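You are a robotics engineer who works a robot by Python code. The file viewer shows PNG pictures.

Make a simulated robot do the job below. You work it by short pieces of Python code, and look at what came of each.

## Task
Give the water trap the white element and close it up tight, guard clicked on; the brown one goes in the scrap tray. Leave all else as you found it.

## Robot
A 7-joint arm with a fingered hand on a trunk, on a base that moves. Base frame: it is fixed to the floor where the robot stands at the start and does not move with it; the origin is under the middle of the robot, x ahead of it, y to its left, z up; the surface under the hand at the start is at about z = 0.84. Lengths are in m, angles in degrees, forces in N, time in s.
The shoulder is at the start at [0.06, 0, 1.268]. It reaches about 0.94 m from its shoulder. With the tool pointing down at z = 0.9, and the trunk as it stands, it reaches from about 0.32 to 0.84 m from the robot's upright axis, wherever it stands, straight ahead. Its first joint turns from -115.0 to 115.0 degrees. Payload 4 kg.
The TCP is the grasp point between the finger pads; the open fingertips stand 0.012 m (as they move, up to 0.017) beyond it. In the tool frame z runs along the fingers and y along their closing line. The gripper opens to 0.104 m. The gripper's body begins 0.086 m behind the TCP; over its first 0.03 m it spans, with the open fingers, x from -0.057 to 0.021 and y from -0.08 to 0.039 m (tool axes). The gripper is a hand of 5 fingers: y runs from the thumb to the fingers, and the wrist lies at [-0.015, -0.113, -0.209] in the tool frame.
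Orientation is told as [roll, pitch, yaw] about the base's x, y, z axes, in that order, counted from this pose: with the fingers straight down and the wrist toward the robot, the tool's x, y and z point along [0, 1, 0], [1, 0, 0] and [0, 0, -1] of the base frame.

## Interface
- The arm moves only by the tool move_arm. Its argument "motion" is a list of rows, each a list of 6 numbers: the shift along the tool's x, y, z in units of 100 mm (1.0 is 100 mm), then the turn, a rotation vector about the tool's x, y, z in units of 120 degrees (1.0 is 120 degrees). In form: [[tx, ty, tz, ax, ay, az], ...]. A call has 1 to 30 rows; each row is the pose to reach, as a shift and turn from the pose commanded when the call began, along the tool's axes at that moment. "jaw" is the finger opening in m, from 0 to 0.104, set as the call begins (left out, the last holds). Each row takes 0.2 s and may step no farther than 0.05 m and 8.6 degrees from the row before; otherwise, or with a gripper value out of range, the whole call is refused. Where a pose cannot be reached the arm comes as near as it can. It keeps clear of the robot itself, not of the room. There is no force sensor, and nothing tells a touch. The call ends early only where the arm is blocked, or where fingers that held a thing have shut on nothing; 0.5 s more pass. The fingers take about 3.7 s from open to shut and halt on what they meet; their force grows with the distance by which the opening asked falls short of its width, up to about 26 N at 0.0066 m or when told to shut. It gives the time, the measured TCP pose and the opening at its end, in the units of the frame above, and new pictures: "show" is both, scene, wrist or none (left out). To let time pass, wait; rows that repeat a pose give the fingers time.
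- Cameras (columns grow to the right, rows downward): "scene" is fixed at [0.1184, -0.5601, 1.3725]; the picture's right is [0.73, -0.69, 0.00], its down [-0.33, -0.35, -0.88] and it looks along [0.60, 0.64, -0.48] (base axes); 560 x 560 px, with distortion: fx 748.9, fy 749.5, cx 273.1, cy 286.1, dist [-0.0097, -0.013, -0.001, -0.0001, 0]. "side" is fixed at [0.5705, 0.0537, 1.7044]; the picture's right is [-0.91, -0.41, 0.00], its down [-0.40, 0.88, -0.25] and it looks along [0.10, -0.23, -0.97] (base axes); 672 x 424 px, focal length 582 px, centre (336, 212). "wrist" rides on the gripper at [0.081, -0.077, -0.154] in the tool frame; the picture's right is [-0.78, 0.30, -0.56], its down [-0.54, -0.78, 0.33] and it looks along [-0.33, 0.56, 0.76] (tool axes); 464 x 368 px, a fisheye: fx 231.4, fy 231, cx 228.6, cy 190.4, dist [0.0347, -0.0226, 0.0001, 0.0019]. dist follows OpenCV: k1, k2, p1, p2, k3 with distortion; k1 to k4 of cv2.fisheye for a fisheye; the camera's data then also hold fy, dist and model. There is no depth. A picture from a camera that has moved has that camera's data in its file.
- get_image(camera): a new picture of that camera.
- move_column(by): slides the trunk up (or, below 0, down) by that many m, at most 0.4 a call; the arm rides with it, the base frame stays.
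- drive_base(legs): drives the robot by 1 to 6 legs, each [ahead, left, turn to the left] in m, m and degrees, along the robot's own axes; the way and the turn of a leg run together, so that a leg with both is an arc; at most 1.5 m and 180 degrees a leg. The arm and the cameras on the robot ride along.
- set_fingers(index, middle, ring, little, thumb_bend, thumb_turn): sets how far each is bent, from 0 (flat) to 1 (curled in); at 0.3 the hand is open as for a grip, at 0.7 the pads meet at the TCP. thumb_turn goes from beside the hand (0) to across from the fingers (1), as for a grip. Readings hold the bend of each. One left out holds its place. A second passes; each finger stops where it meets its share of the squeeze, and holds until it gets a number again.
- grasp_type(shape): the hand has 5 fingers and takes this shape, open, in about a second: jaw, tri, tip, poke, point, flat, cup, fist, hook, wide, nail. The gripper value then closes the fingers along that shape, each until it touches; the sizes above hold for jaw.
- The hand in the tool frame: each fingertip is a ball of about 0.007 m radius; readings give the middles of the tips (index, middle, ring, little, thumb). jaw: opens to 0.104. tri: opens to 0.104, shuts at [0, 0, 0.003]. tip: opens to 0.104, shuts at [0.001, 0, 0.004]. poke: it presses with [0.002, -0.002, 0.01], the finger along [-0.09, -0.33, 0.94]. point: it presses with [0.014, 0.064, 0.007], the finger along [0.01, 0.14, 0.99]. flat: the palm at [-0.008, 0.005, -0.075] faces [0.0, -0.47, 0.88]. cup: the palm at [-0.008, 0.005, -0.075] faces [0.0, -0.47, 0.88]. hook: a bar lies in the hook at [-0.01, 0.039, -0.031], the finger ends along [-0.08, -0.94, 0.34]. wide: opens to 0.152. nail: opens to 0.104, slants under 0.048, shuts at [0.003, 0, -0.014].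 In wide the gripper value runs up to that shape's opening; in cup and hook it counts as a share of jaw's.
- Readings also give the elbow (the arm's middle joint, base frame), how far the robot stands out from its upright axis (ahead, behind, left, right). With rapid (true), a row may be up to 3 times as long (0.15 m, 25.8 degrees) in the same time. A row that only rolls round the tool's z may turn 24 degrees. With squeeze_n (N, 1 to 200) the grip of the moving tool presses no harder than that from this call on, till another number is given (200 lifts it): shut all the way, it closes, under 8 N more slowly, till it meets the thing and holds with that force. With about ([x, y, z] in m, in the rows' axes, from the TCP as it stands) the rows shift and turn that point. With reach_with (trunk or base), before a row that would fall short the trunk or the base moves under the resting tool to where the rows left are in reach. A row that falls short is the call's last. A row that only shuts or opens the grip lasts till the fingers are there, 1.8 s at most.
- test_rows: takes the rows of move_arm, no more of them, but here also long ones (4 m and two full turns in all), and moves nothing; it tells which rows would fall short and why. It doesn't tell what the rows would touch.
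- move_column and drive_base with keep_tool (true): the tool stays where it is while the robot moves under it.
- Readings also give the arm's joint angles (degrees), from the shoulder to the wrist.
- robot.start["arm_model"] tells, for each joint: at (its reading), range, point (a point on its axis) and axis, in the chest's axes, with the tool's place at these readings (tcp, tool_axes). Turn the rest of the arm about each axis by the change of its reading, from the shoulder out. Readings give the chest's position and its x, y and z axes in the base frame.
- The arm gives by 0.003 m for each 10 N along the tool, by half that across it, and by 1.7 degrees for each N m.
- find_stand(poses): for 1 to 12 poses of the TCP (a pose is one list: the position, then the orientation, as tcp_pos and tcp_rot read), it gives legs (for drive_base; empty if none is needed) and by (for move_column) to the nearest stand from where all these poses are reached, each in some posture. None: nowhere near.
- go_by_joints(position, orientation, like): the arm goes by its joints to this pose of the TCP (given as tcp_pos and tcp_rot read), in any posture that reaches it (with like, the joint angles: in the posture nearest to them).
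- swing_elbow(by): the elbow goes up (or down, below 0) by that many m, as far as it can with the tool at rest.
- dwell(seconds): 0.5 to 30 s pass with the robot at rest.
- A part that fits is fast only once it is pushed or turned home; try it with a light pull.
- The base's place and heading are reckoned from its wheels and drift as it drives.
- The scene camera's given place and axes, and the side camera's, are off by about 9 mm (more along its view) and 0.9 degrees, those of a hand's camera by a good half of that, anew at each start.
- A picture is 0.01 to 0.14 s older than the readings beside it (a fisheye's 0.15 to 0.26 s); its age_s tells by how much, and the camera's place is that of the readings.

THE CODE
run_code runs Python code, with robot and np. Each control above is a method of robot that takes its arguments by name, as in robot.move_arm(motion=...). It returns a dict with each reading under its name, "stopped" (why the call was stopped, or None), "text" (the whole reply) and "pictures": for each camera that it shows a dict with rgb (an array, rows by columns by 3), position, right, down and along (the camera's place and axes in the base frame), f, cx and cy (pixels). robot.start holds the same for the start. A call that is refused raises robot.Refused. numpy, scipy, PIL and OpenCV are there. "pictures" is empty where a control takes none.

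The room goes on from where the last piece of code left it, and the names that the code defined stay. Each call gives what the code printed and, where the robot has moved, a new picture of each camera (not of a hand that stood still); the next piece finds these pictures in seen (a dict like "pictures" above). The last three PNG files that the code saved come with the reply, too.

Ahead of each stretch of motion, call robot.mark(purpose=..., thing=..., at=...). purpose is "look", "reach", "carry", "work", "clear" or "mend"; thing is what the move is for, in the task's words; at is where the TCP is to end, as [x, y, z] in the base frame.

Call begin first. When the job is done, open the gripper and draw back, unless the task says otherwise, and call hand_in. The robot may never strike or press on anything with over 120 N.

Request:
begin()

```text
The code runs in /workdir/runs/start0.
time: 0.0
tcp_pos: [0.4716, -0.086, 1.0973]
tcp_rot: [0.0, 0.1, 0.0]
finger_gap: 0.1036
shape: jaw
bend: [0.3, 0.3, 0.3, 0.3, 0.3, 0.97]
fingertips: [[0.0056, 0.0578, 0.0025], [-0.011, 0.0585, 0.004], [-0.0285, 0.0591, 0.0], [-0.0427, 0.0567, -0.0191], [0.0, -0.059, 0.0026]]
joint angles: [27.0, 20.0, 9.1, 126.1, -82.6, -8.5, 65.8]
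elbow: [0.1666, -0.0556, 1.5979]
trunk travel left (down, up): [-0.848, 0.142]
robot x, y, heading: [0.0003, 0.0031, 0.2]
stands out: [0.549, 0.276, 0.276, 0.276]
chest position: [0.0016, 0.0014, 1.2674]
chest axes: [[1.0, 0.0, -0.0011], [0.0, 1.0, -0.0003], [0.0011, 0.0003, 1.0]]
at 0 s; pictures: scene, wrist, side
```

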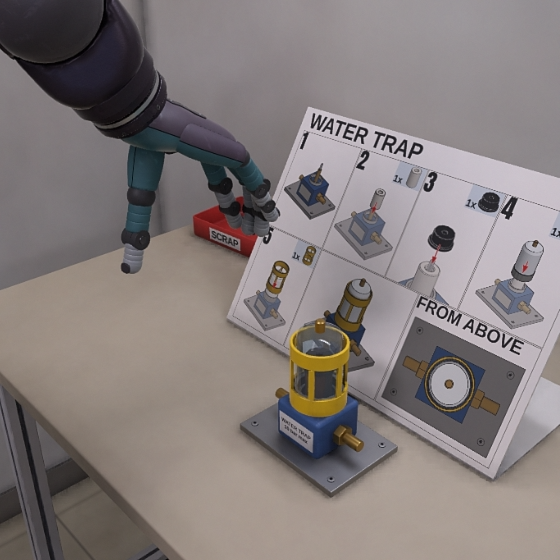

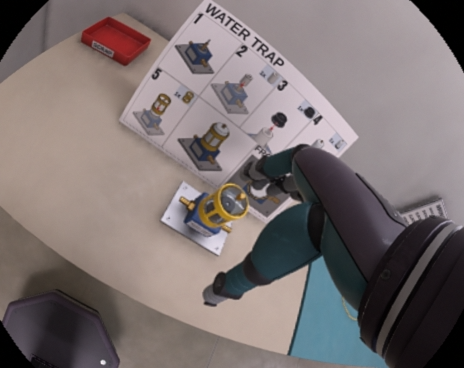

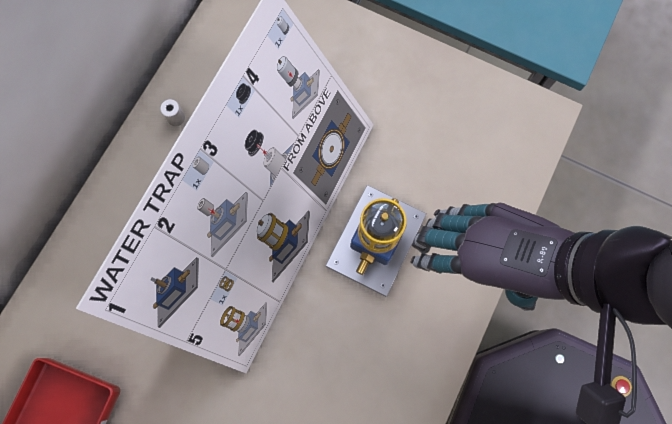

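```python
from PIL import Image
import cv2
print(robot.start.keys())
print(robot.start['arm_model'])
P=robot.start['pictures']
for k in P:
    print(k,{a:b for a,b in P[k].items() if a!='rgb'})
def crop(rgb,box,s,name):
    im=Image.fromarray(rgb).crop(box); im=im.resize((int(im.width*s),int(im.height*s)),Image.LANCZOS); im.save(name)
crop(P['scene']['rgb'],(220,90,560,500),3,'a.png')
crop(P['scene']['rgb'],(230,300,410,500),6,'b.png')
crop(P['side']['rgb'],(60,0,440,390),3,'c.png')
```

```text
dict_keys(['stopped', 'text', 'time', 'tcp_pos', 'tcp_rot', 'finger_gap', 'shape', 'bend', 'fingertips', 'joint angles', 'elbow', 'trunk travel left (down, up)', 'robot x, y, heading', 'stands out', 'chest position', 'chest axes', 'pictures', 'arm_model'])
{'at': [26.98, 19.99, 9.06, 126.07, -82.61, -8.52, 65.78], 'range': [[-112.0, 112.0], [-18.0, 155.0], [-147.0, 147.0], [2.0, 152.0], [-164.0, 164.0], [-115.0, 115.0], [-172.0, 172.0]], 'point': [[0.0588, -0.0003, -0.0998], [0.0587, -0.0003, 0.0002], [0.0906, -0.0166, 0.0989], [0.165, -0.0547, 0.3292], [0.2263, -0.0699, 0.2367], [0.3566, -0.1021, 0.0402], [0.3988, -0.1021, -0.0157]], 'axis': [[0.0011, 0.0003, -1.0], [0.4537, 0.8911, 0.0007], [0.3037, -0.1554, 0.94], [0.3162, 0.9471, 0.0544], [0.5476, -0.1354, -0.8257], [-0.7276, 0.4102, -0.5498], [0.6028, -0.0002, -0.7979]], 'slides': [False, False, False, False, False, False, False], 'tcp': [0.4704, -0.0871, -0.1689], 'tool_axes': [[0.0001, 1.0, -0.0002], [1.0, -0.0001, 0.0012], [0.0012, -0.0002, -1.0]]}
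scene {'position': array([ 0.1184, -0.5601,  1.3725]), 'right': array([ 0.7258, -0.6879,  0.    ]), 'down': array([-0.3316, -0.3499, -0.8761]), 'along': array([ 0.6027,  0.6359, -0.4821]), 'f': 748.9, 'cx': 273.1, 'cy': 286.1, 'fy': 749.5, 'dist': array([-0.0097, -0.013 , -0.001 , -0.0001,  0.    ]), 'model': 'radial', 'age_s': 0.099}
wrist {'position': array([ 0.3956, -0.004 ,  1.253 ]), 'right': array([ 0.2962, -0.7746,  0.5588]), 'down': array([-0.7764, -0.5361, -0.3316]), 'along': array([ 0.5564, -0.3355, -0.7602]), 'f': 231.4, 'cx': 228.6, 'cy': 190.4, 'fy': 231.0, 'dist': array([ 0.0347, -0.0226,  0.0001,  0.0019]), 'model': 'fisheye', 'age_s': 0.221}
side {'position': array([0.5705, 0.0537, 1.7044]), 'right': array([-0.9122, -0.4098,  0.    ]), 'down': array([-0.397 ,  0.8837, -0.2481]), 'along': array([ 0.1017, -0.2263, -0.9687]), 'f': 582.5, 'cx': 336.0, 'cy': 212.0, 'age_s': 0.112}
at 0 s; pictures: a.png, b.png, c.png
```

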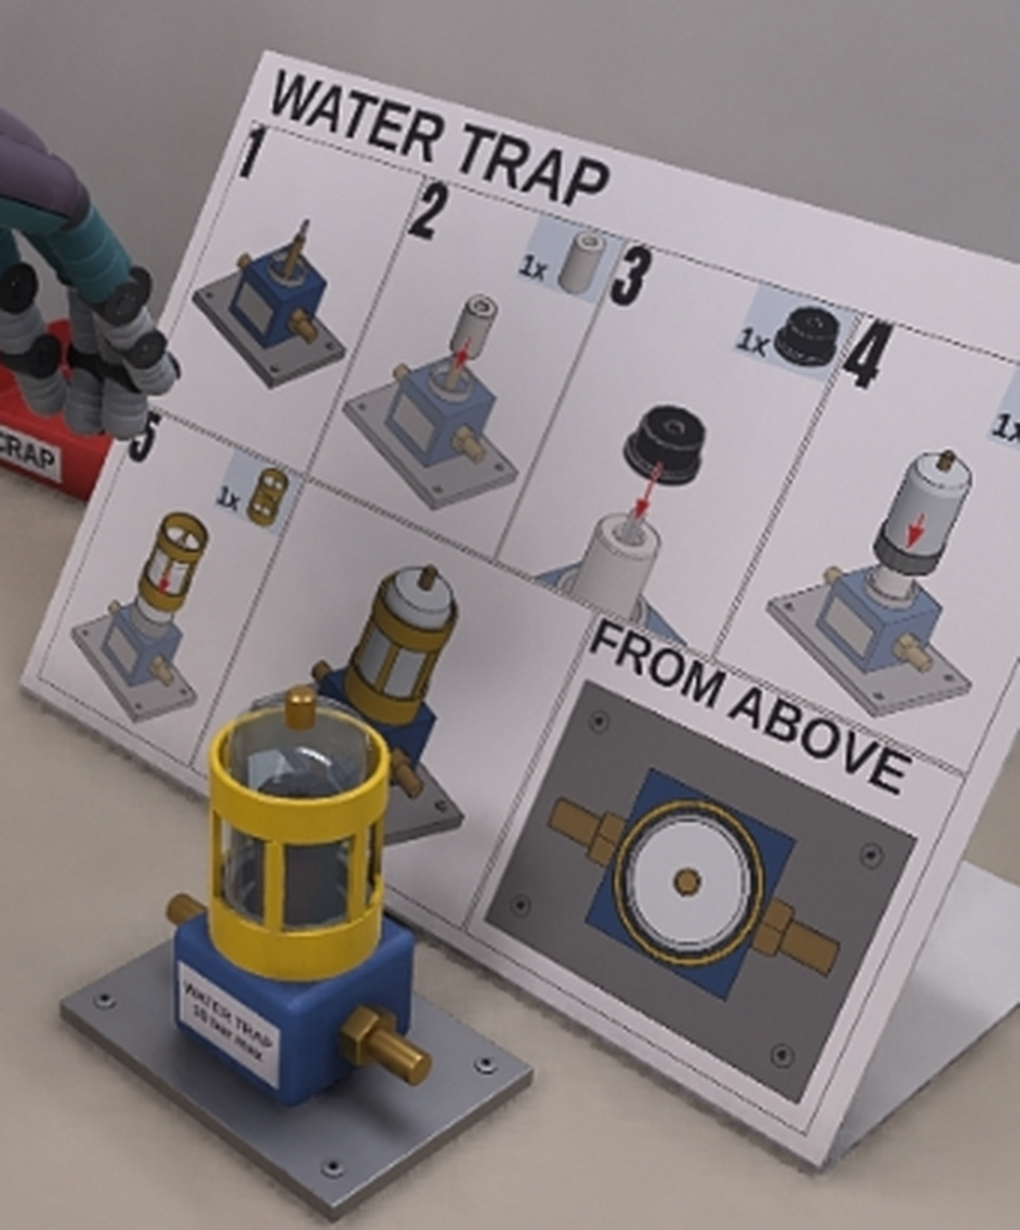

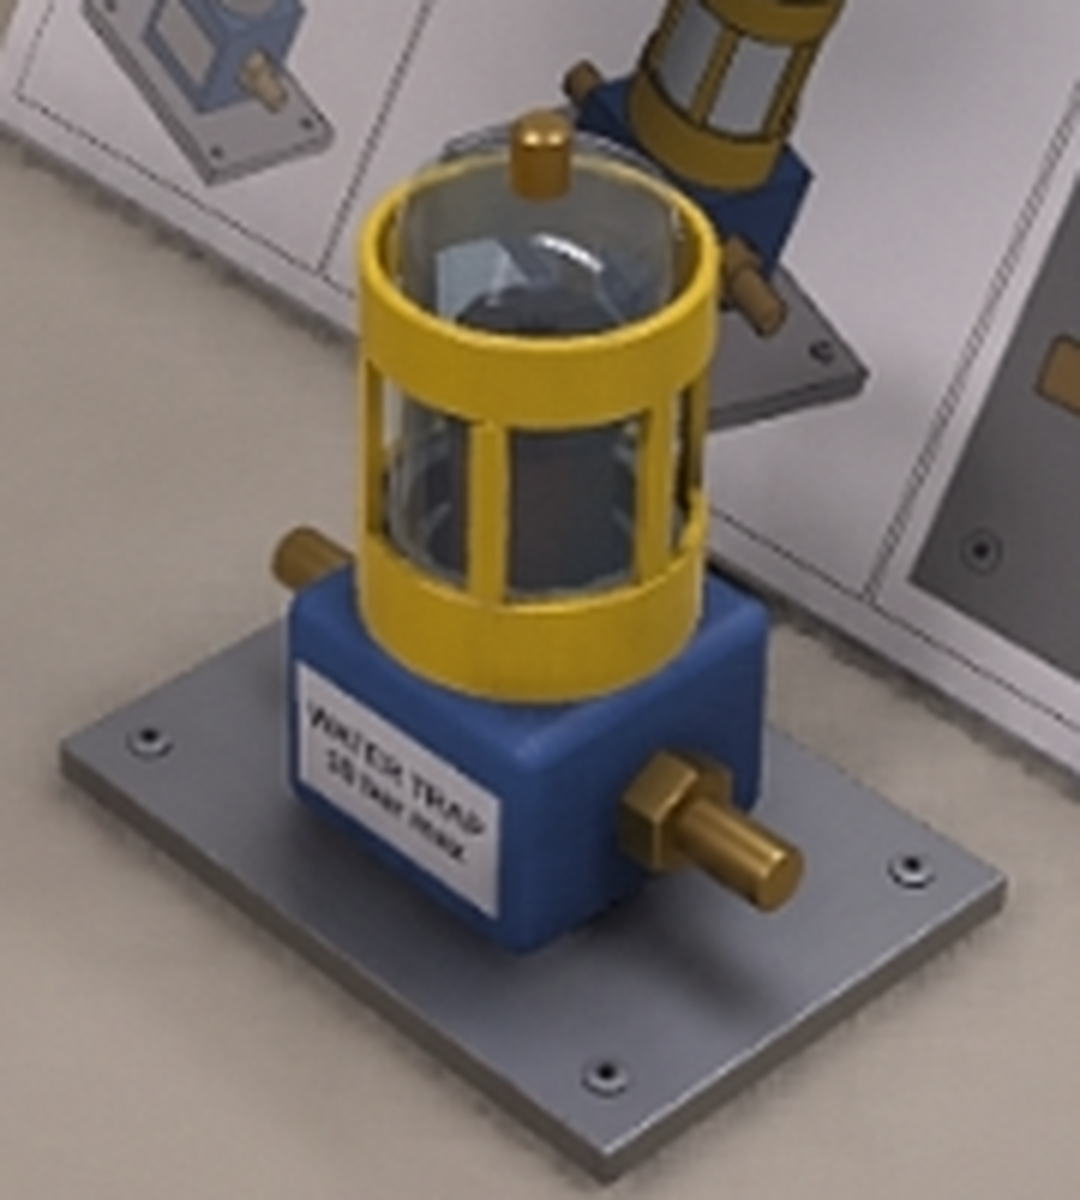

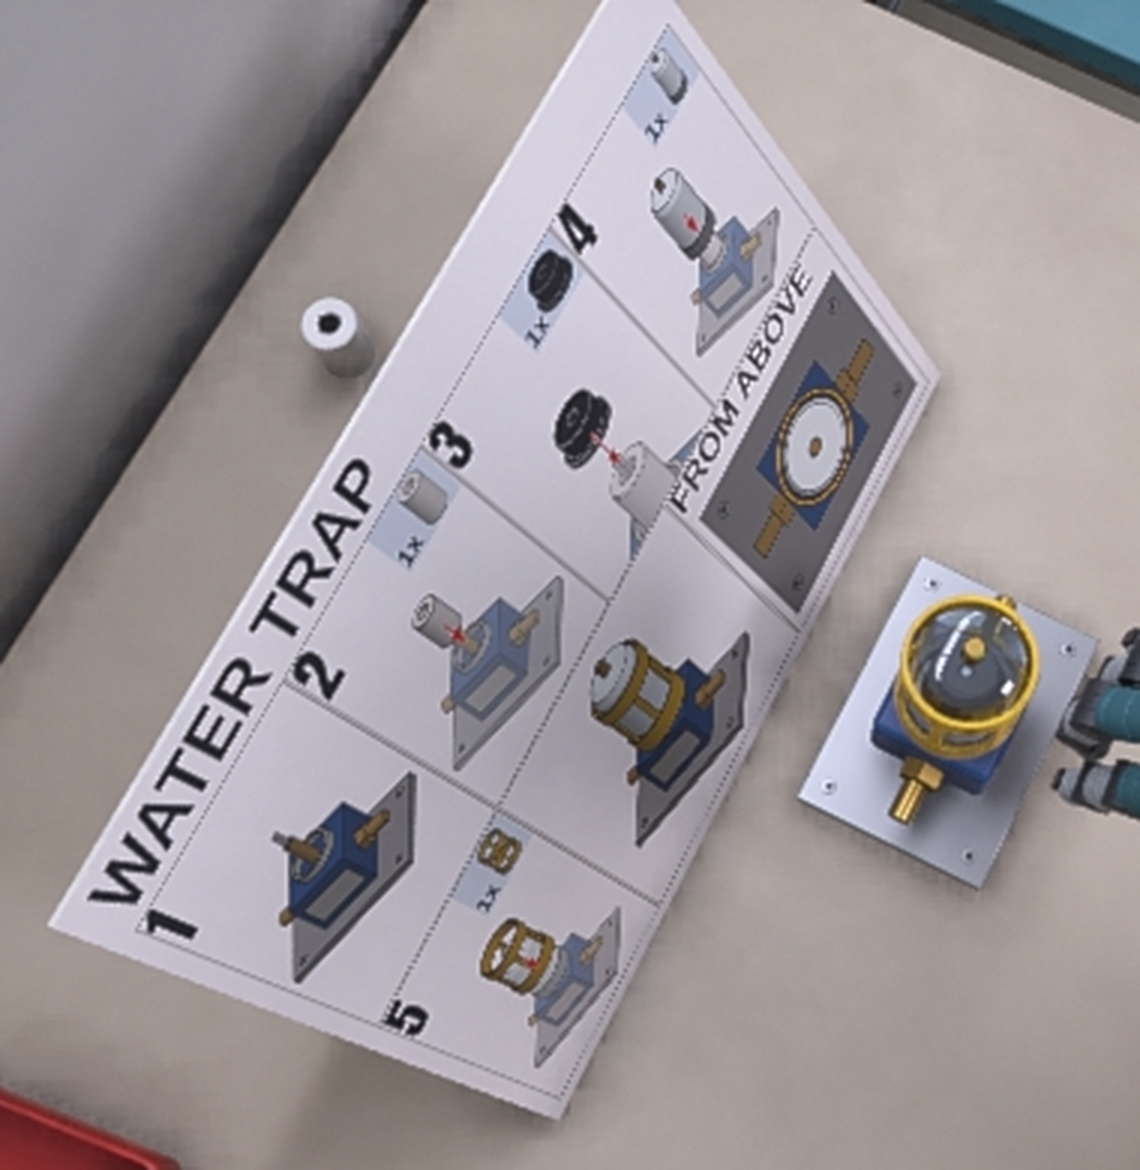

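```python
from scipy.spatial.transform import Rotation as Rot
from scipy.optimize import least_squares
from PIL import ImageDraw
def camR(c): return np.array([c['right'],c['down'],c['along']],float)
def Kof(c): return np.array([[c['f'],0,c['cx']],[0,c.get('fy',c['f']),c['cy']],[0,0,1.]])
def proj(c,X):
    X=np.atleast_2d(np.array(X,float)); Y=(X-c['position'])@camR(c).T
    m=c.get('model')
    if m=='fisheye':
        r=np.hypot(Y[:,0],Y[:,1]); th=np.arctan2(r,Y[:,2]); k=c['dist']
        td=th*(1+k[0]*th**2+k[1]*th**4+k[2]*th**6+k[3]*th**8)
        return np.c_[c['f']*td*Y[:,0]/r+c['cx'],c['fy']*td*Y[:,1]/r+c['cy']]
    d=np.array(c.get('dist',np.zeros(5)),float)
    return cv2.projectPoints(Y,np.zeros(3),np.zeros(3),Kof(c),d)[0].reshape(-1,2)
def ray(c,uv):
    p=np.array(uv,float).reshape(1,1,2)
    if c.get('model')=='fisheye': n=cv2.fisheye.undistortPoints(p,Kof(c),np.array(c['dist'],float)).ravel()
    else: n=cv2.undistortPoints(p,Kof(c),np.array(c.get('dist',np.zeros(5)),float)).ravel()
    d=np.array([n[0],n[1],1])@camR(c); return d/np.linalg.norm(d)
def onz(c,uv,z):
    d=ray(c,uv); return c['position']+d*(z-c['position'][2])/d[2]
def tri(obs):
    A=np.zeros((3,3));b=np.zeros(3)
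    for c,uv in obs:
        d=ray(c,uv);M=np.eye(3)-np.outer(d,d);A+=M;b+=M@c['position']
    X=np.linalg.solve(A,b)
    return X,[np.round(proj(c,X)[0]-uv,1) for c,uv in obs]
def gcrop(rgb,box,s,name=None,step=10,pts=None,gamma=1.0):
    if gamma!=1: rgb=(255*(rgb/255.)**gamma).astype(np.uint8)
    im=Image.fromarray(rgb).crop(box); im=im.resize((int(im.width*s),int(im.height*s)),Image.BICUBIC)
    d=ImageDraw.Draw(im)
    for x in range((box[0]//step+1)*step,box[2],step):
        X=(x-box[0]+.5)*s; d.line([X,0,X,8],fill=(255,0,0)); d.text((X-8,10),str(x),fill=(255,0,0))
    for y in range((box[1]//step+1)*step,box[3],step):
        Y=(y-box[1]+.5)*s; d.line([0,Y,8,Y],fill=(255,0,0)); d.text((10,Y-5),str(y),fill=(255,0,0))
    if pts is not None:
        for p in pts:
            X=(p[0]-box[0]+.5)*s;Y=(p[1]-box[1]+.5)*s; d.ellipse([X-1.2,Y-1.2,X+1.2,Y+1.2],fill=(0,255,0))
    if name: im.save(name)
    return im
np.set_printoptions(precision=4,suppress=True,linewidth=160)
P0=P
gcrop(P['side']['rgb'],(315,175,435,305),8,'a.png')
gcrop(P['wrist']['rgb'],(150,165,270,265),9,'b.png')
gcrop(P['side']['rgb'],(145,85,205,140),14,'c.png')
```

```text
at 0 s; pictures: a.png, b.png, c.png
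```

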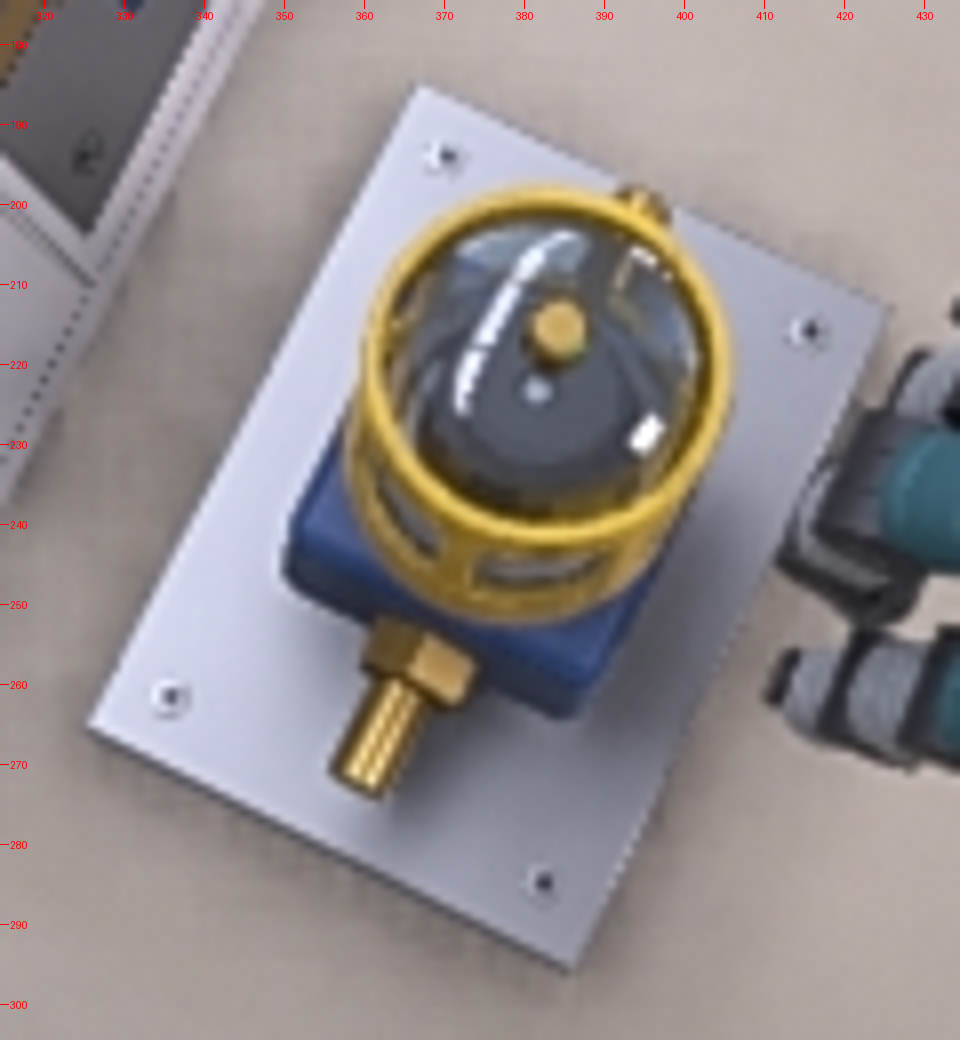

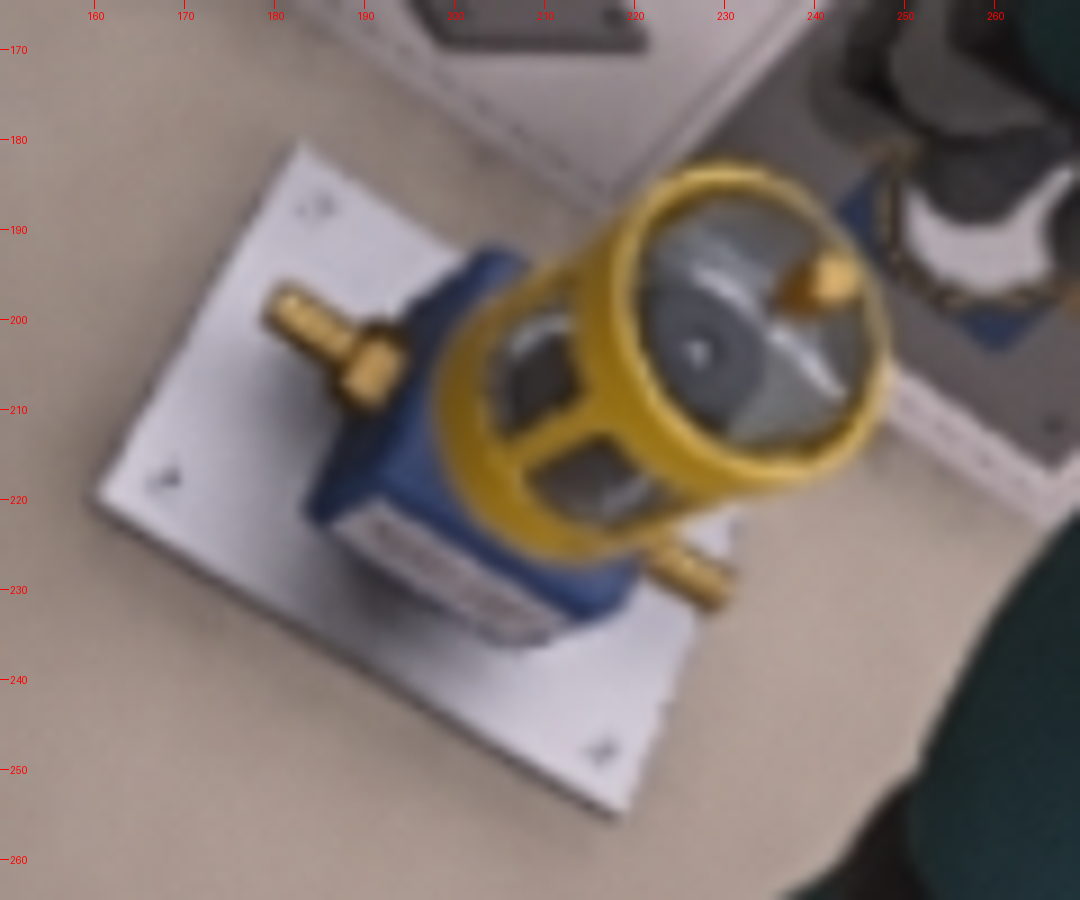

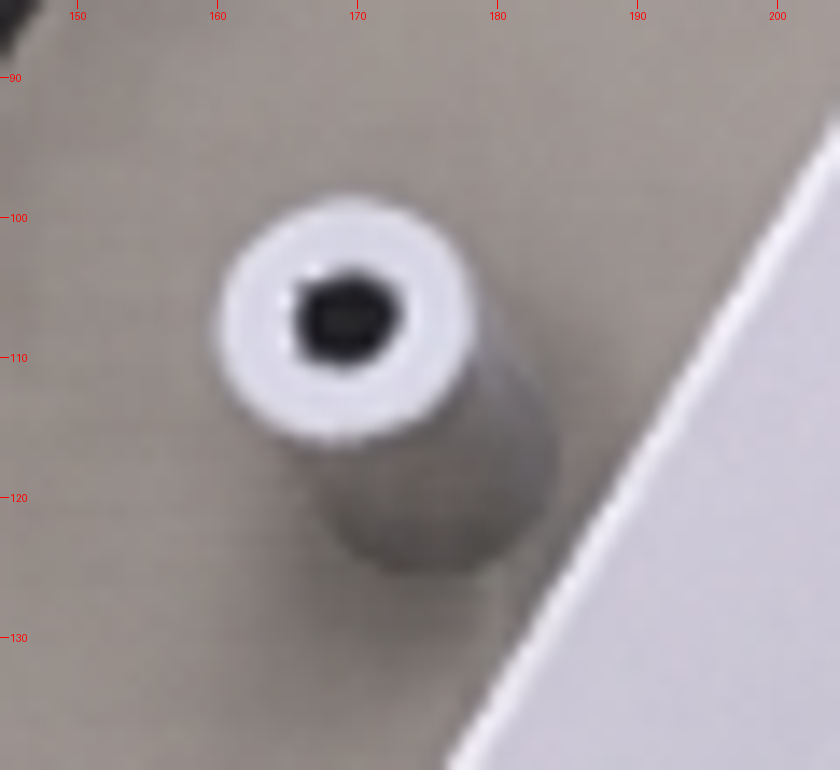

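```python
gcrop(P['scene']['rgb'],(230,305,410,505),6,'a.png')
gcrop(P['wrist']['rgb'],(60,0,380,250),4,'b.png',step=20)
gcrop(P['scene']['rgb'],(90,90,330,340),5,'c.png',step=20)
```

```text
at 0 s; pictures: a.png, b.png, c.png
```

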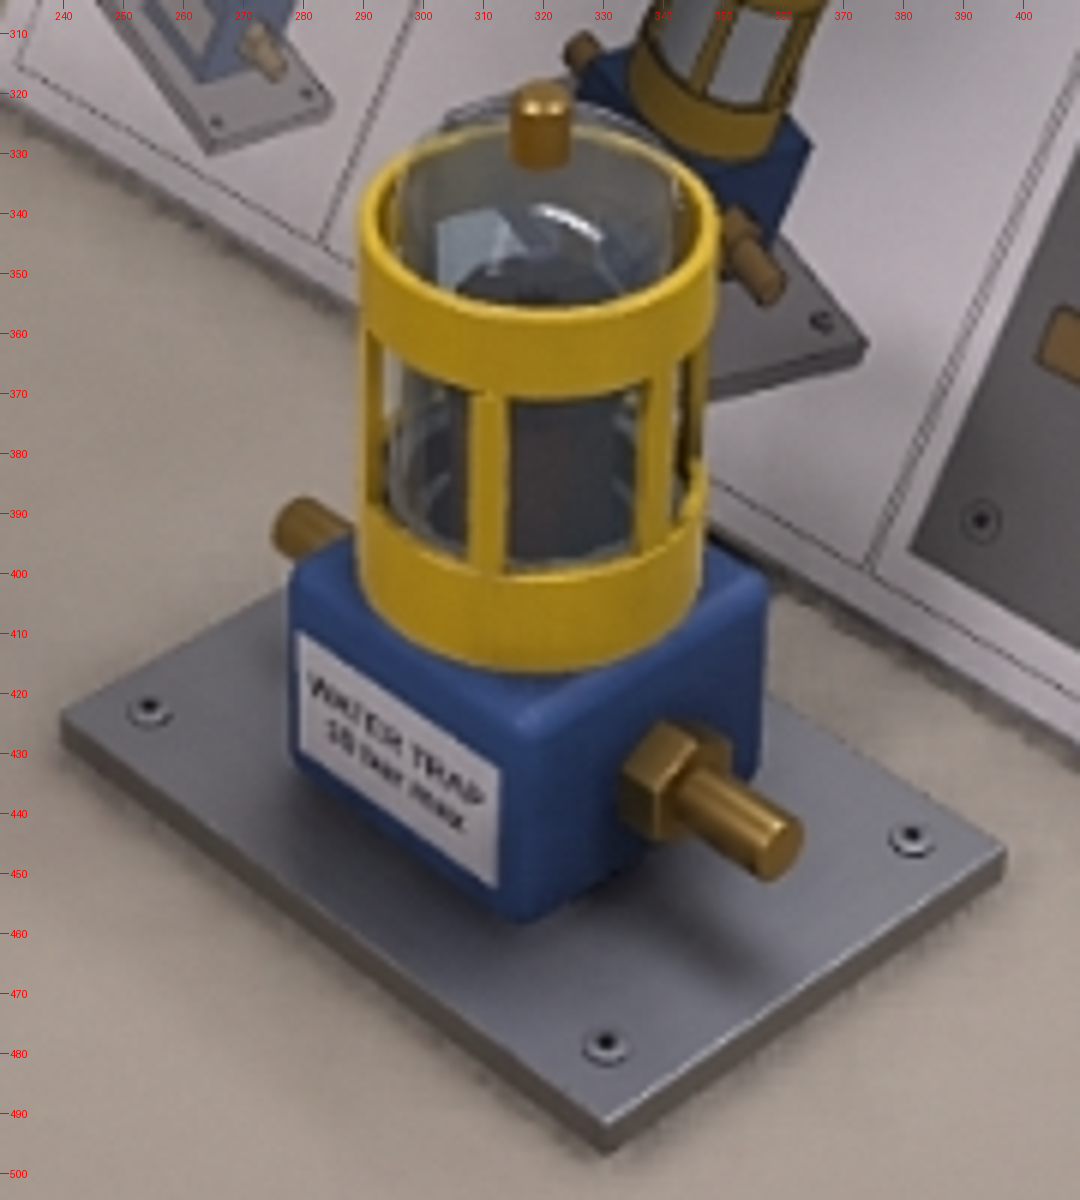

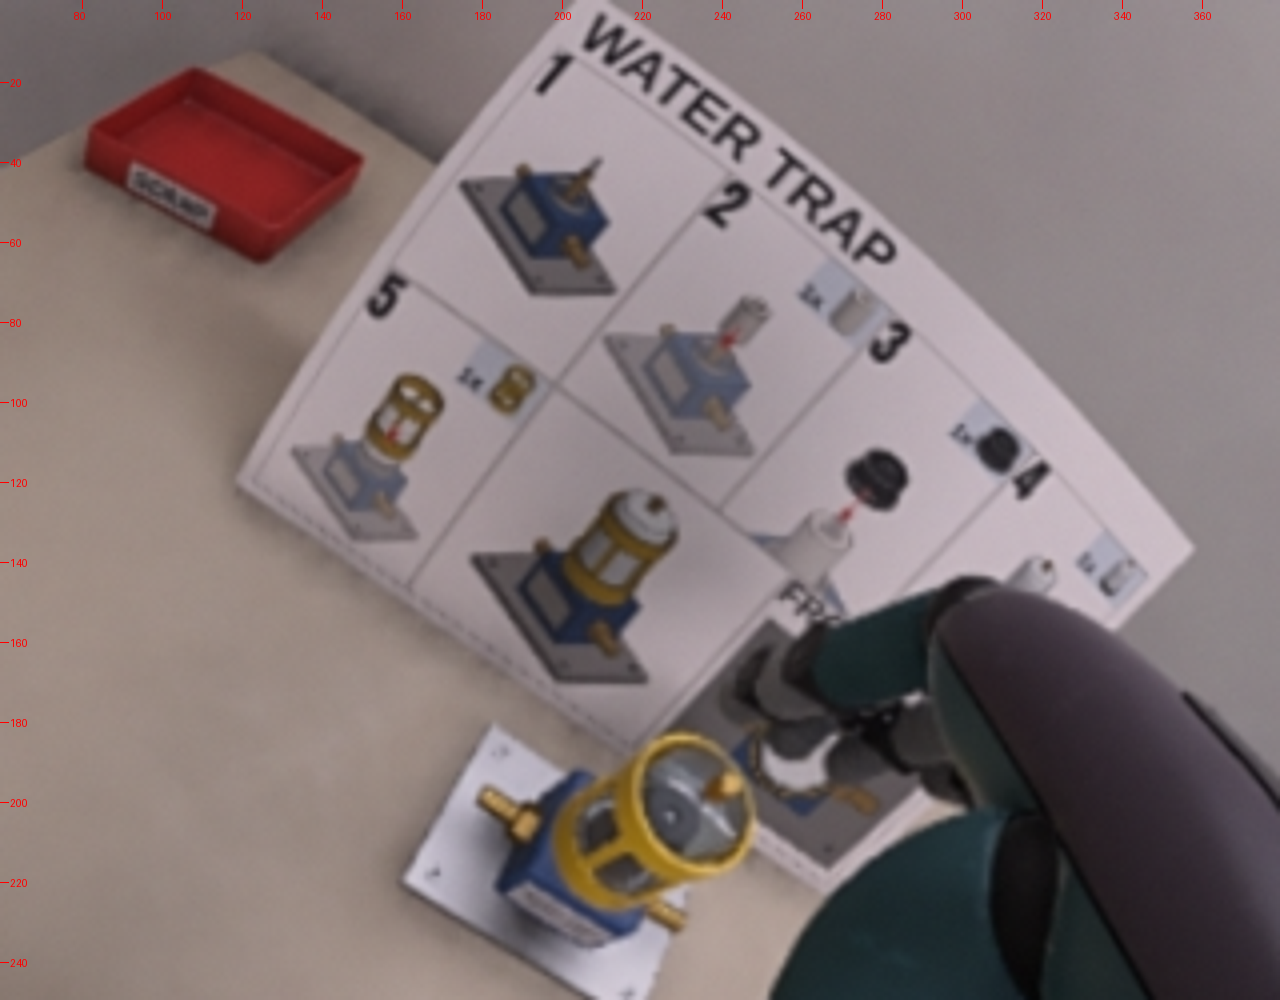

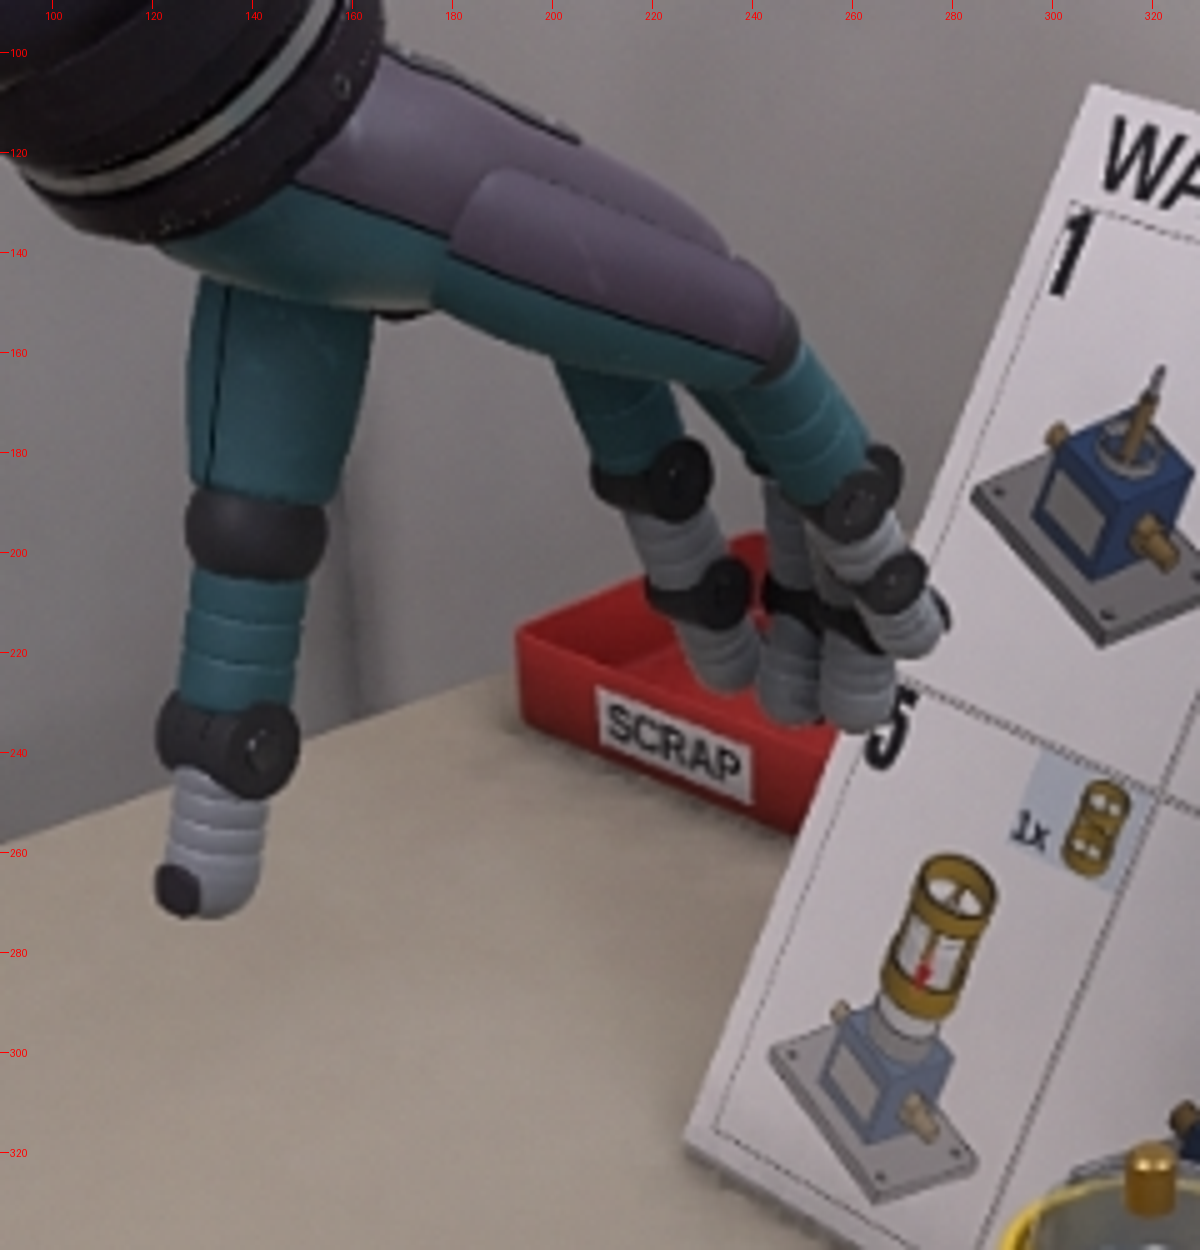

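```python
R0=np.array([[0,1,0],[1,0,0],[0,0,-1.]]).T
def Rof(rpy): return Rot.from_euler('xyz',rpy,degrees=True).as_matrix()@R0
def rpyof(R): return Rot.from_matrix(R@R0.T).as_euler('xyz',degrees=True)
st=robot.start
def tips(s): return np.array(s['tcp_pos'])+np.array(s['fingertips'])@Rof(s['tcp_rot']).T
print(tips(st))
for k in P: print(k,proj(P[k],tips(st)))
gcrop(P['side']['rgb'],(400,180,600,330),6,'a.png',pts=proj(P['side'],tips(st)))
gcrop(P['side']['rgb'],(0,0,672,424),2,'b.png',step=40)
gcrop(P['wrist']['rgb'],(180,130,340,320),6,'c.png',pts=proj(P['wrist'],tips(st)),gamma=.7)
```

```text
[[ 0.5294 -0.0804  1.0947]
 [ 0.5301 -0.097   1.0932]
 [ 0.5307 -0.1145  1.0972]
 [ 0.5283 -0.1287  1.1163]
 [ 0.4126 -0.086   1.0948]]
scene [[238.54   219.7767]
 [251.2476 226.4849]
 [264.8939 228.0751]
 [273.993  213.5367]
 [135.4871 261.4268]]
wrist [[239.4526 179.4855]
 [251.4952 188.808 ]
 [266.9409 196.3693]
 [289.9573 199.7923]
 [201.6529 303.1872]]
side [[423.3109 258.3529]
 [428.3439 244.3125]
 [434.5173 228.6727]
 [444.6998 213.4025]
 [529.4608 298.9573]]
at 0 s; pictures: a.png, b.png, c.png
```

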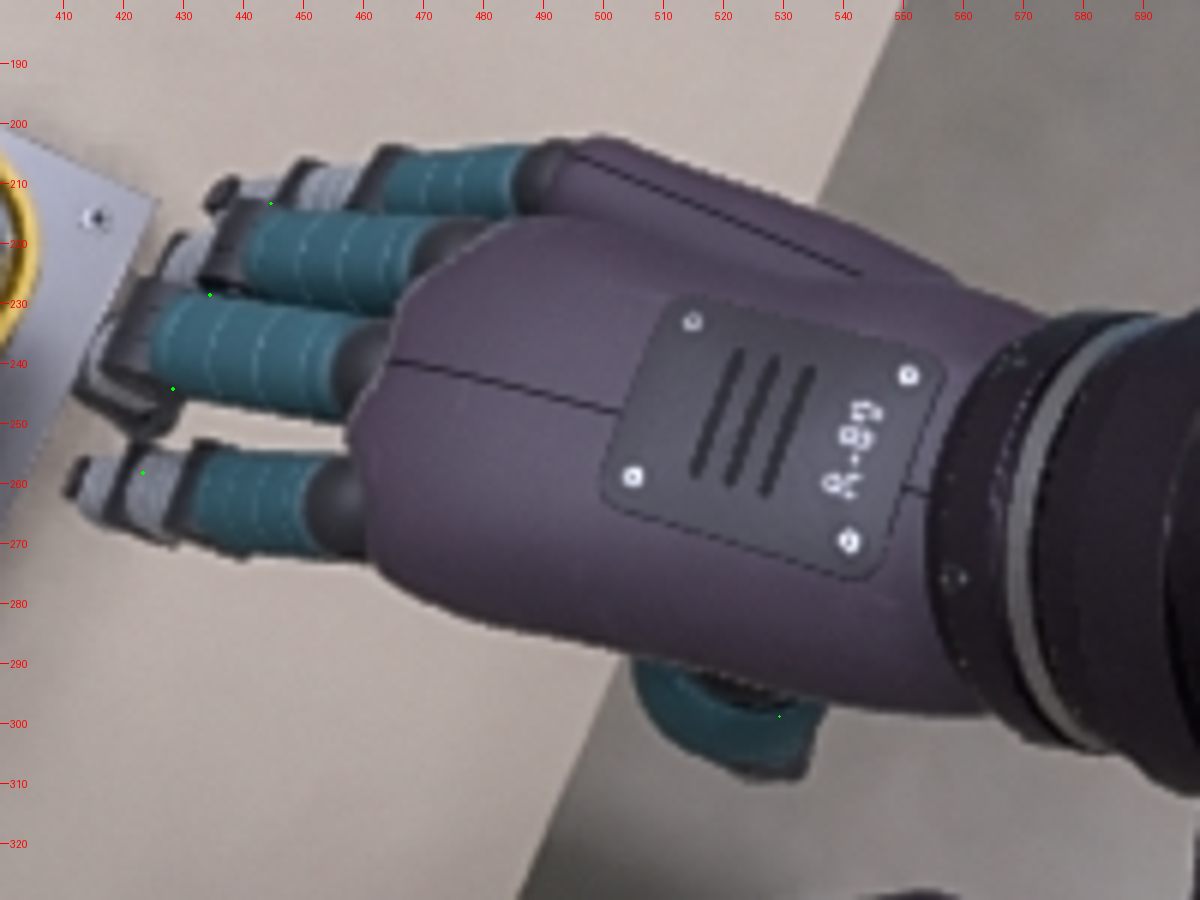

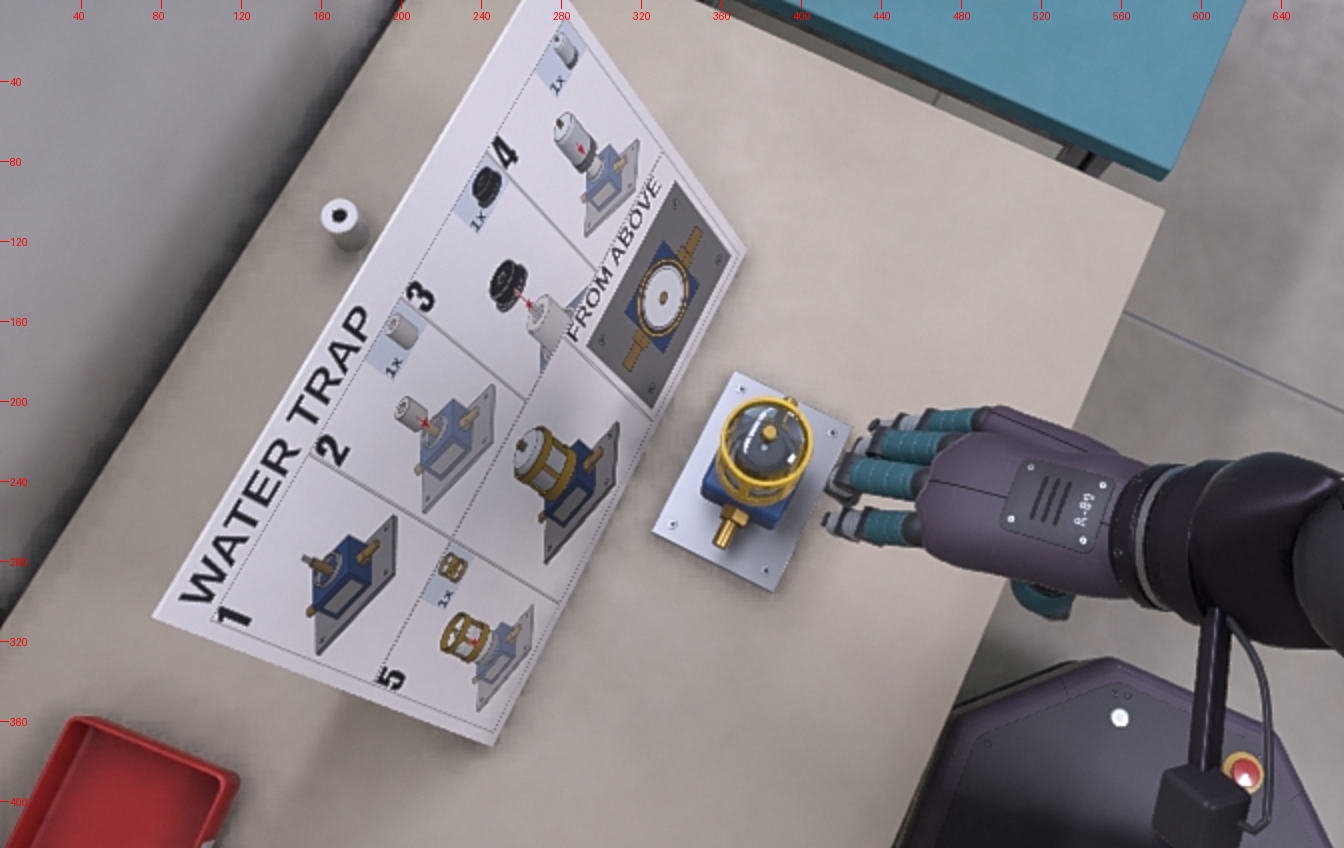

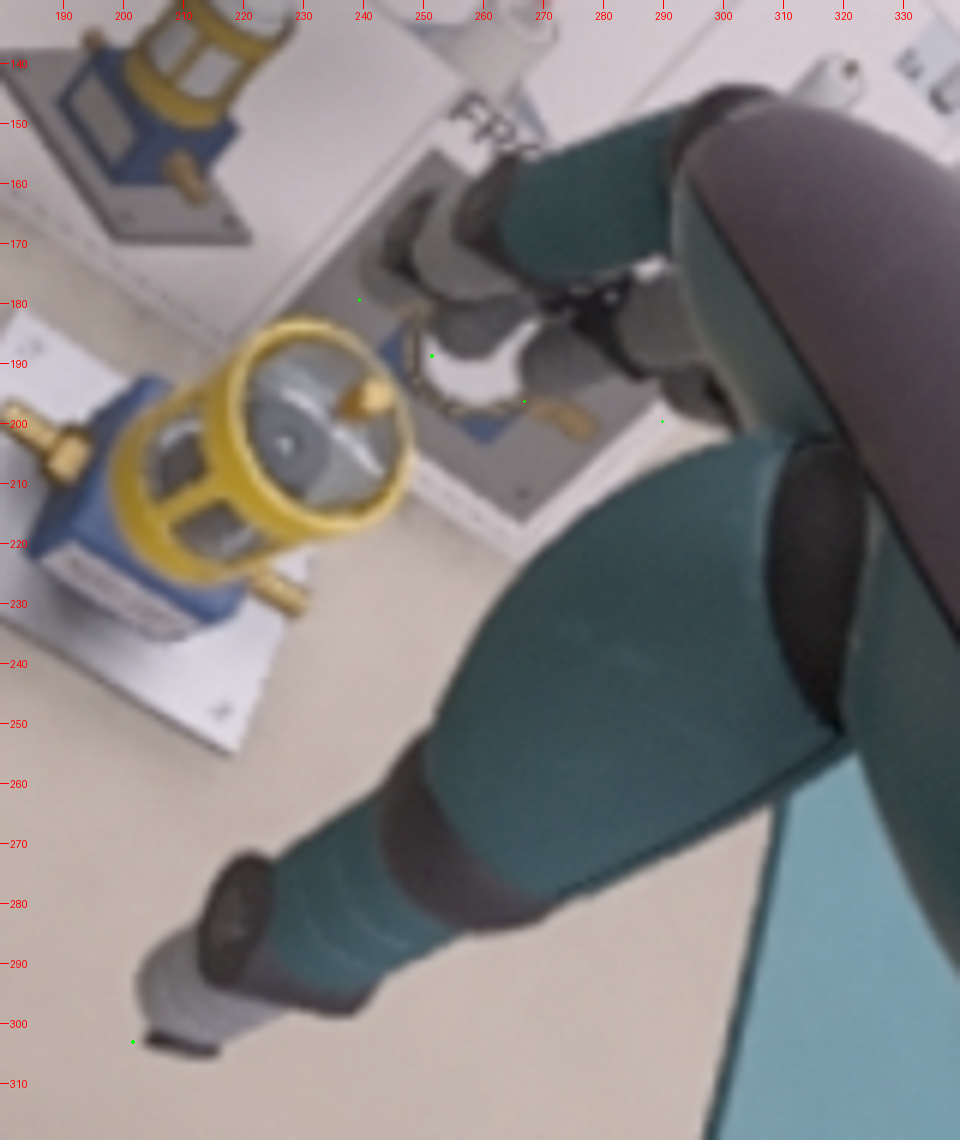

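```python
import copy
def pose(s): return np.array(s['tcp_pos'],float),Rof(s['tcp_rot'])
frames={0:dict(P=P0,s=robot.start)}
# obs: (frame, cam, name, uv, sigma)
OBS=[]
def add(fr,cam,d,sig=0.5):
    for n,uv in d.items(): OBS.append((fr,cam,n,np.array(uv,float),sig))
add(0,'side',dict(A=(370.5,194.0),B=(415.9,215.75),C=(382.5,284.75),D=(335.9,261.5),top0=(384.5,215.4),stem=(381.6,223.25)),.4)
add(0,'side',dict(cA=(367,185),cB=(426.1,213.1),cC=(386.25,295.25),cD=(325.25,265),TL=(75.5,307.5),BL=(246,372),BR=(372.5,126)),.8)
add(0,'scene',dict(C=(254.3,422.3),B=(330.5,478.2),A=(381.5,443.7),top0=(319.7,320.8)),.4)
add(0,'scene',dict(cC=(239.5,423.5),cB=(330.8,491.5),cA=(397.2,446.2),TL=(308.1,106.3),BL=(226.3,317.5),BR=(493,478)),.8)
add(0,'wrist',dict(D=(185.1,187.3),C=(168.2,217.5),B=(216.5,247.6),top0=(242.3,195.3),stem=(227.2,203.5)),.5)
add(0,'wrist',dict(cD=(182.9,180.3),cC=(160.2,219.5),cB=(218.6,255.1),BL=(118.5,120),BR=(265,222.5)),.8)
add(0,'scene',{'f0':(233.9,221.5),'f1':(247.5,228.1),'f2':(260.9,229.1),'f3':(271.5,214.9),'f4':(132.1,264.1)},1.2)
add(0,'wrist',{'f0':(246.5,173.7),'f1':(257.8,182.5),'f2':(273.3,190.3),'f4':(210,294.5)},1.5)
CAL={k:np.zeros(6) for k in ['scene','side','wrist']}
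def cal(c,name,x=None):
    x=CAL[name] if x is None else x
    M=camR(c); u,_,vt=np.linalg.svd(M); M=u@vt
    c2={k:v for k,v in c.items()}
    c2['position']=np.array(c['position'])+x[:3]@M
    M2=Rot.from_rotvec(x[3:]).as_matrix().T@M
    c2['right'],c2['down'],c2['along']=M2
    return c2
LM={}
def BA(verbose=True):
    names=sorted({o[2] for o in OBS if not (o[2][0]=='f' and o[2][1:].isdigit())})
    names=[n for n in names if sum(o[2]==n for o in OBS)>=2]
    for n in names:
        if n not in LM:
            if n.startswith('h_'):
                LM[n]=np.array([0,-0.0,-0.12])
            else: LM[n]=tri([(cal(frames[o[0]]['P'][o[1]],o[1]),o[3]) for o in OBS if o[2]==n])[0]
    ks=['scene','side','wrist']
    x0=np.r_[np.concatenate([CAL[k] for k in ks]),np.concatenate([LM[n] for n in names])]
    use=[o for o in OBS if o[2] in names or (o[2][0]=='f' and o[2][1:].isdigit())]
    groups={}
    for o in use: groups.setdefault((o[0],o[1]),[]).append(o)
    TP={fr:tips(frames[fr]['s']) for fr in frames}; PS={fr:pose(frames[fr]['s']) for fr in frames}
    def res(x,rep=False):
        C={k:x[6*i:6*i+6] for i,k in enumerate(ks)}; L={n:x[18+3*i:21+3*i] for i,n in enumerate(names)}
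        r=[]
        for (fr,k),os_ in groups.items():
            c=cal(frames[fr]['P'][k],k,C[k])
            X=[ (PS[fr][0]+PS[fr][1]@L[o[2]]) if o[2].startswith('h_') else L[o[2]] if o[2] in L else TP[fr][int(o[2][1:])] for o in os_]
            e=proj(c,X)-np.array([o[3] for o in os_])
            if rep: print(fr,k,'rms %.2f'%np.sqrt((e**2).mean()),{o[2]:tuple(np.round(v,1).tolist()) for o,v in zip(os_,e) if np.abs(v).max()>2*o[4]})
            r.append((e/np.array([o[4] for o in os_])[:,None]).ravel())
        for k in ks:
            f=0.6 if k=='wrist' else 1
            r.append(C[k]/(f*np.array([.006,.006,.009,.01,.01,.01])))
        z=np.array([L[n][2] for n in 'ABCD']); r.append((z-z.mean())/.0002)
        z=np.array([L['c'+n][2] for n in 'ABCD']); r.append((z-z.mean())/.0002)
        r.append([(L['BL'][2]-L['BR'][2])/.0007])
        ctr=np.mean([L[n] for n in 'ABCD'],0)
        r.append((L['top0']-ctr)[:2]/.0005); r.append((L['stem']-ctr)[:2]/.0003)
        return np.concatenate(r)
    s=least_squares(res,x0,x_scale=0.001,loss='soft_l1',f_scale=2)
    for i,k in enumerate(ks): CAL[k]=s.x[6*i:6*i+6]
    for i,n in enumerate(names): LM[n]=s.x[18+3*i:21+3*i]
    sd=np.sqrt(np.diag(np.linalg.pinv(s.jac.T@s.jac)))
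    if verbose:
        res(s.x,True); print(CAL)
        for i,n in enumerate(names):
            if not n.startswith('b_'): print(n,LM[n],sd[18+3*i:21+3*i])
BA()
```

```text
0 side rms 0.23 {}
0 scene rms 0.36 {}
0 wrist rms 0.49 {}
{'scene': array([ 0.    , -0.0032,  0.0026, -0.003 ,  0.0041,  0.008 ]), 'side': array([ 0.0041,  0.0011,  0.0057,  0.0047,  0.0027, -0.0105]), 'wrist': array([-0.0056,  0.0051, -0.0056, -0.0012, -0.0043,  0.0043])}
A [ 0.6197 -0.1987  0.8505] [0.0016 0.0013 0.0024]
B [ 0.5438 -0.196   0.8505] [0.0013 0.0012 0.0024]
BL [0.6738 0.1126 0.845 ] [0.0023 0.0024 0.0029]
BR [ 0.6639 -0.3045  0.8449] [0.0024 0.0019 0.0029]
C [ 0.5481 -0.0802  0.8505] [0.0012 0.0012 0.0024]
D [ 0.624  -0.0828  0.8505] [0.0016 0.0013 0.0024]
TL [0.8254 0.1103 1.105 ] [0.0032 0.0026 0.0024]
cA [ 0.6305 -0.2109  0.8484] [0.0019 0.0015 0.0025]
cB [ 0.532  -0.207   0.8484] [0.0014 0.0014 0.0025]
cC [ 0.5369 -0.0686  0.8484] [0.0014 0.0014 0.0025]
cD [ 0.6362 -0.0721  0.8484] [0.0019 0.0016 0.0025]
stem [ 0.5839 -0.1394  0.9479] [0.0013 0.0011 0.0021]
top0 [ 0.5838 -0.1393  0.9905] [0.0013 0.001  0.0013]
at 0 s; pictures: none, as the robot has not moved
```

```python
C0={k:cal(P0[k],k) for k in P0}
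AX=np.array([0.5839,-0.1394])
def circ(c,r,z,n=48): 
    t=np.linspace(0,2*np.pi,n,endpoint=False); return np.c_[c[0]+r*np.cos(t),c[1]+r*np.sin(t),np.full(n,z)]
pts=np.vstack([circ(AX,.029,.969),circ(AX,.029,.898)])
a=gcrop(P0['scene']['rgb'],(270,305,370,435),8,None,pts=proj(C0['scene'],pts)); a.save('a.png')
gcrop(P0['side']['rgb'],(345,185,420,270),10,'b.png',pts=proj(C0['side'],pts))
s=C0['side']
print('white base',onz(s,(175.5,117.2),.8425), 'top',[onz(s,(169.1,107.2),z) for z in (.88,.885,.89,.895)])
print('tray',[onz(s,p,.875) for p in [(35,358),(119.5,387)]])
w=C0['wrist']; print('tray w',[onz(w,(60+x/4-.5,y/4-.5),.875) for x,y in [(90,124),(195,67),(364,158),(268,228)]])
print(tri([(s,(35,358)),(w,(150.5,39))]),tri([(s,(119.5,387)),(w,(126.5,56.5))]),tri([(C0['scene'],(192.7,215.7)),(w,(82,30.5))]))
print('table',[onz(s,p,.8425) for p in [(582,105),(348,0),(448,423),(203,0),(0,313)]],onz(w,(123,12.5),.8425))
print('TR',onz(w,(358.3,136.5),1.105), onz(s,(262,0),1.105))
print('foot',[onz(C0['scene'],p,.843) for p in [(541,377),(559,384),(559,427),(497,477)]])
gcrop(P0['scene']['rgb'],(380,150,560,350),6,'c.png')
```

```text
white base [ 0.952  -0.1874  0.8425] top [array([ 0.9518, -0.1873,  0.88  ]), array([ 0.9495, -0.1858,  0.885 ]), array([ 0.9471, -0.1844,  0.89  ]), array([ 0.9448, -0.1829,  0.895 ])]
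tray [array([0.9403, 0.2149, 0.875 ]), array([0.8163, 0.1997, 0.875 ])]
tray w [array([0.8121, 0.3578, 0.875 ]), array([0.9218, 0.3626, 0.875 ]), array([0.9338, 0.2113, 0.875 ]), array([0.8171, 0.2062, 0.875 ])]
(array([0.9436, 0.2157, 0.8681]), [array([ 0.1, -0.4]), array([-0.2, -0.1])]) (array([0.8142, 0.2017, 0.8785]), [array([-0.3,  2.2]), array([1.1, 0.4])]) (array([0.8121, 0.3569, 0.8762]), [array([-0.4,  0.4]), array([ 0.3, -0.2])])
table [array([ 0.3732, -0.4789,  0.8425]), array([ 0.7919, -0.4957,  0.8425]), array([0.3883, 0.0567, 0.8425]), array([ 1.0123, -0.3932,  0.8425]), array([1.0349, 0.1885, 0.8425])] [1.0281 0.3818 0.8425]
TR [ 0.8172 -0.3123  1.105 ] [ 0.8136 -0.2856  1.105 ]
foot [array([ 0.8571, -0.2516,  0.843 ]), array([ 0.8594, -0.2735,  0.843 ]), array([ 0.7865, -0.3118,  0.843 ]), array([ 0.6704, -0.306 ,  0.843 ])]
at 0 s; pictures: a.png, b.png, c.png
```

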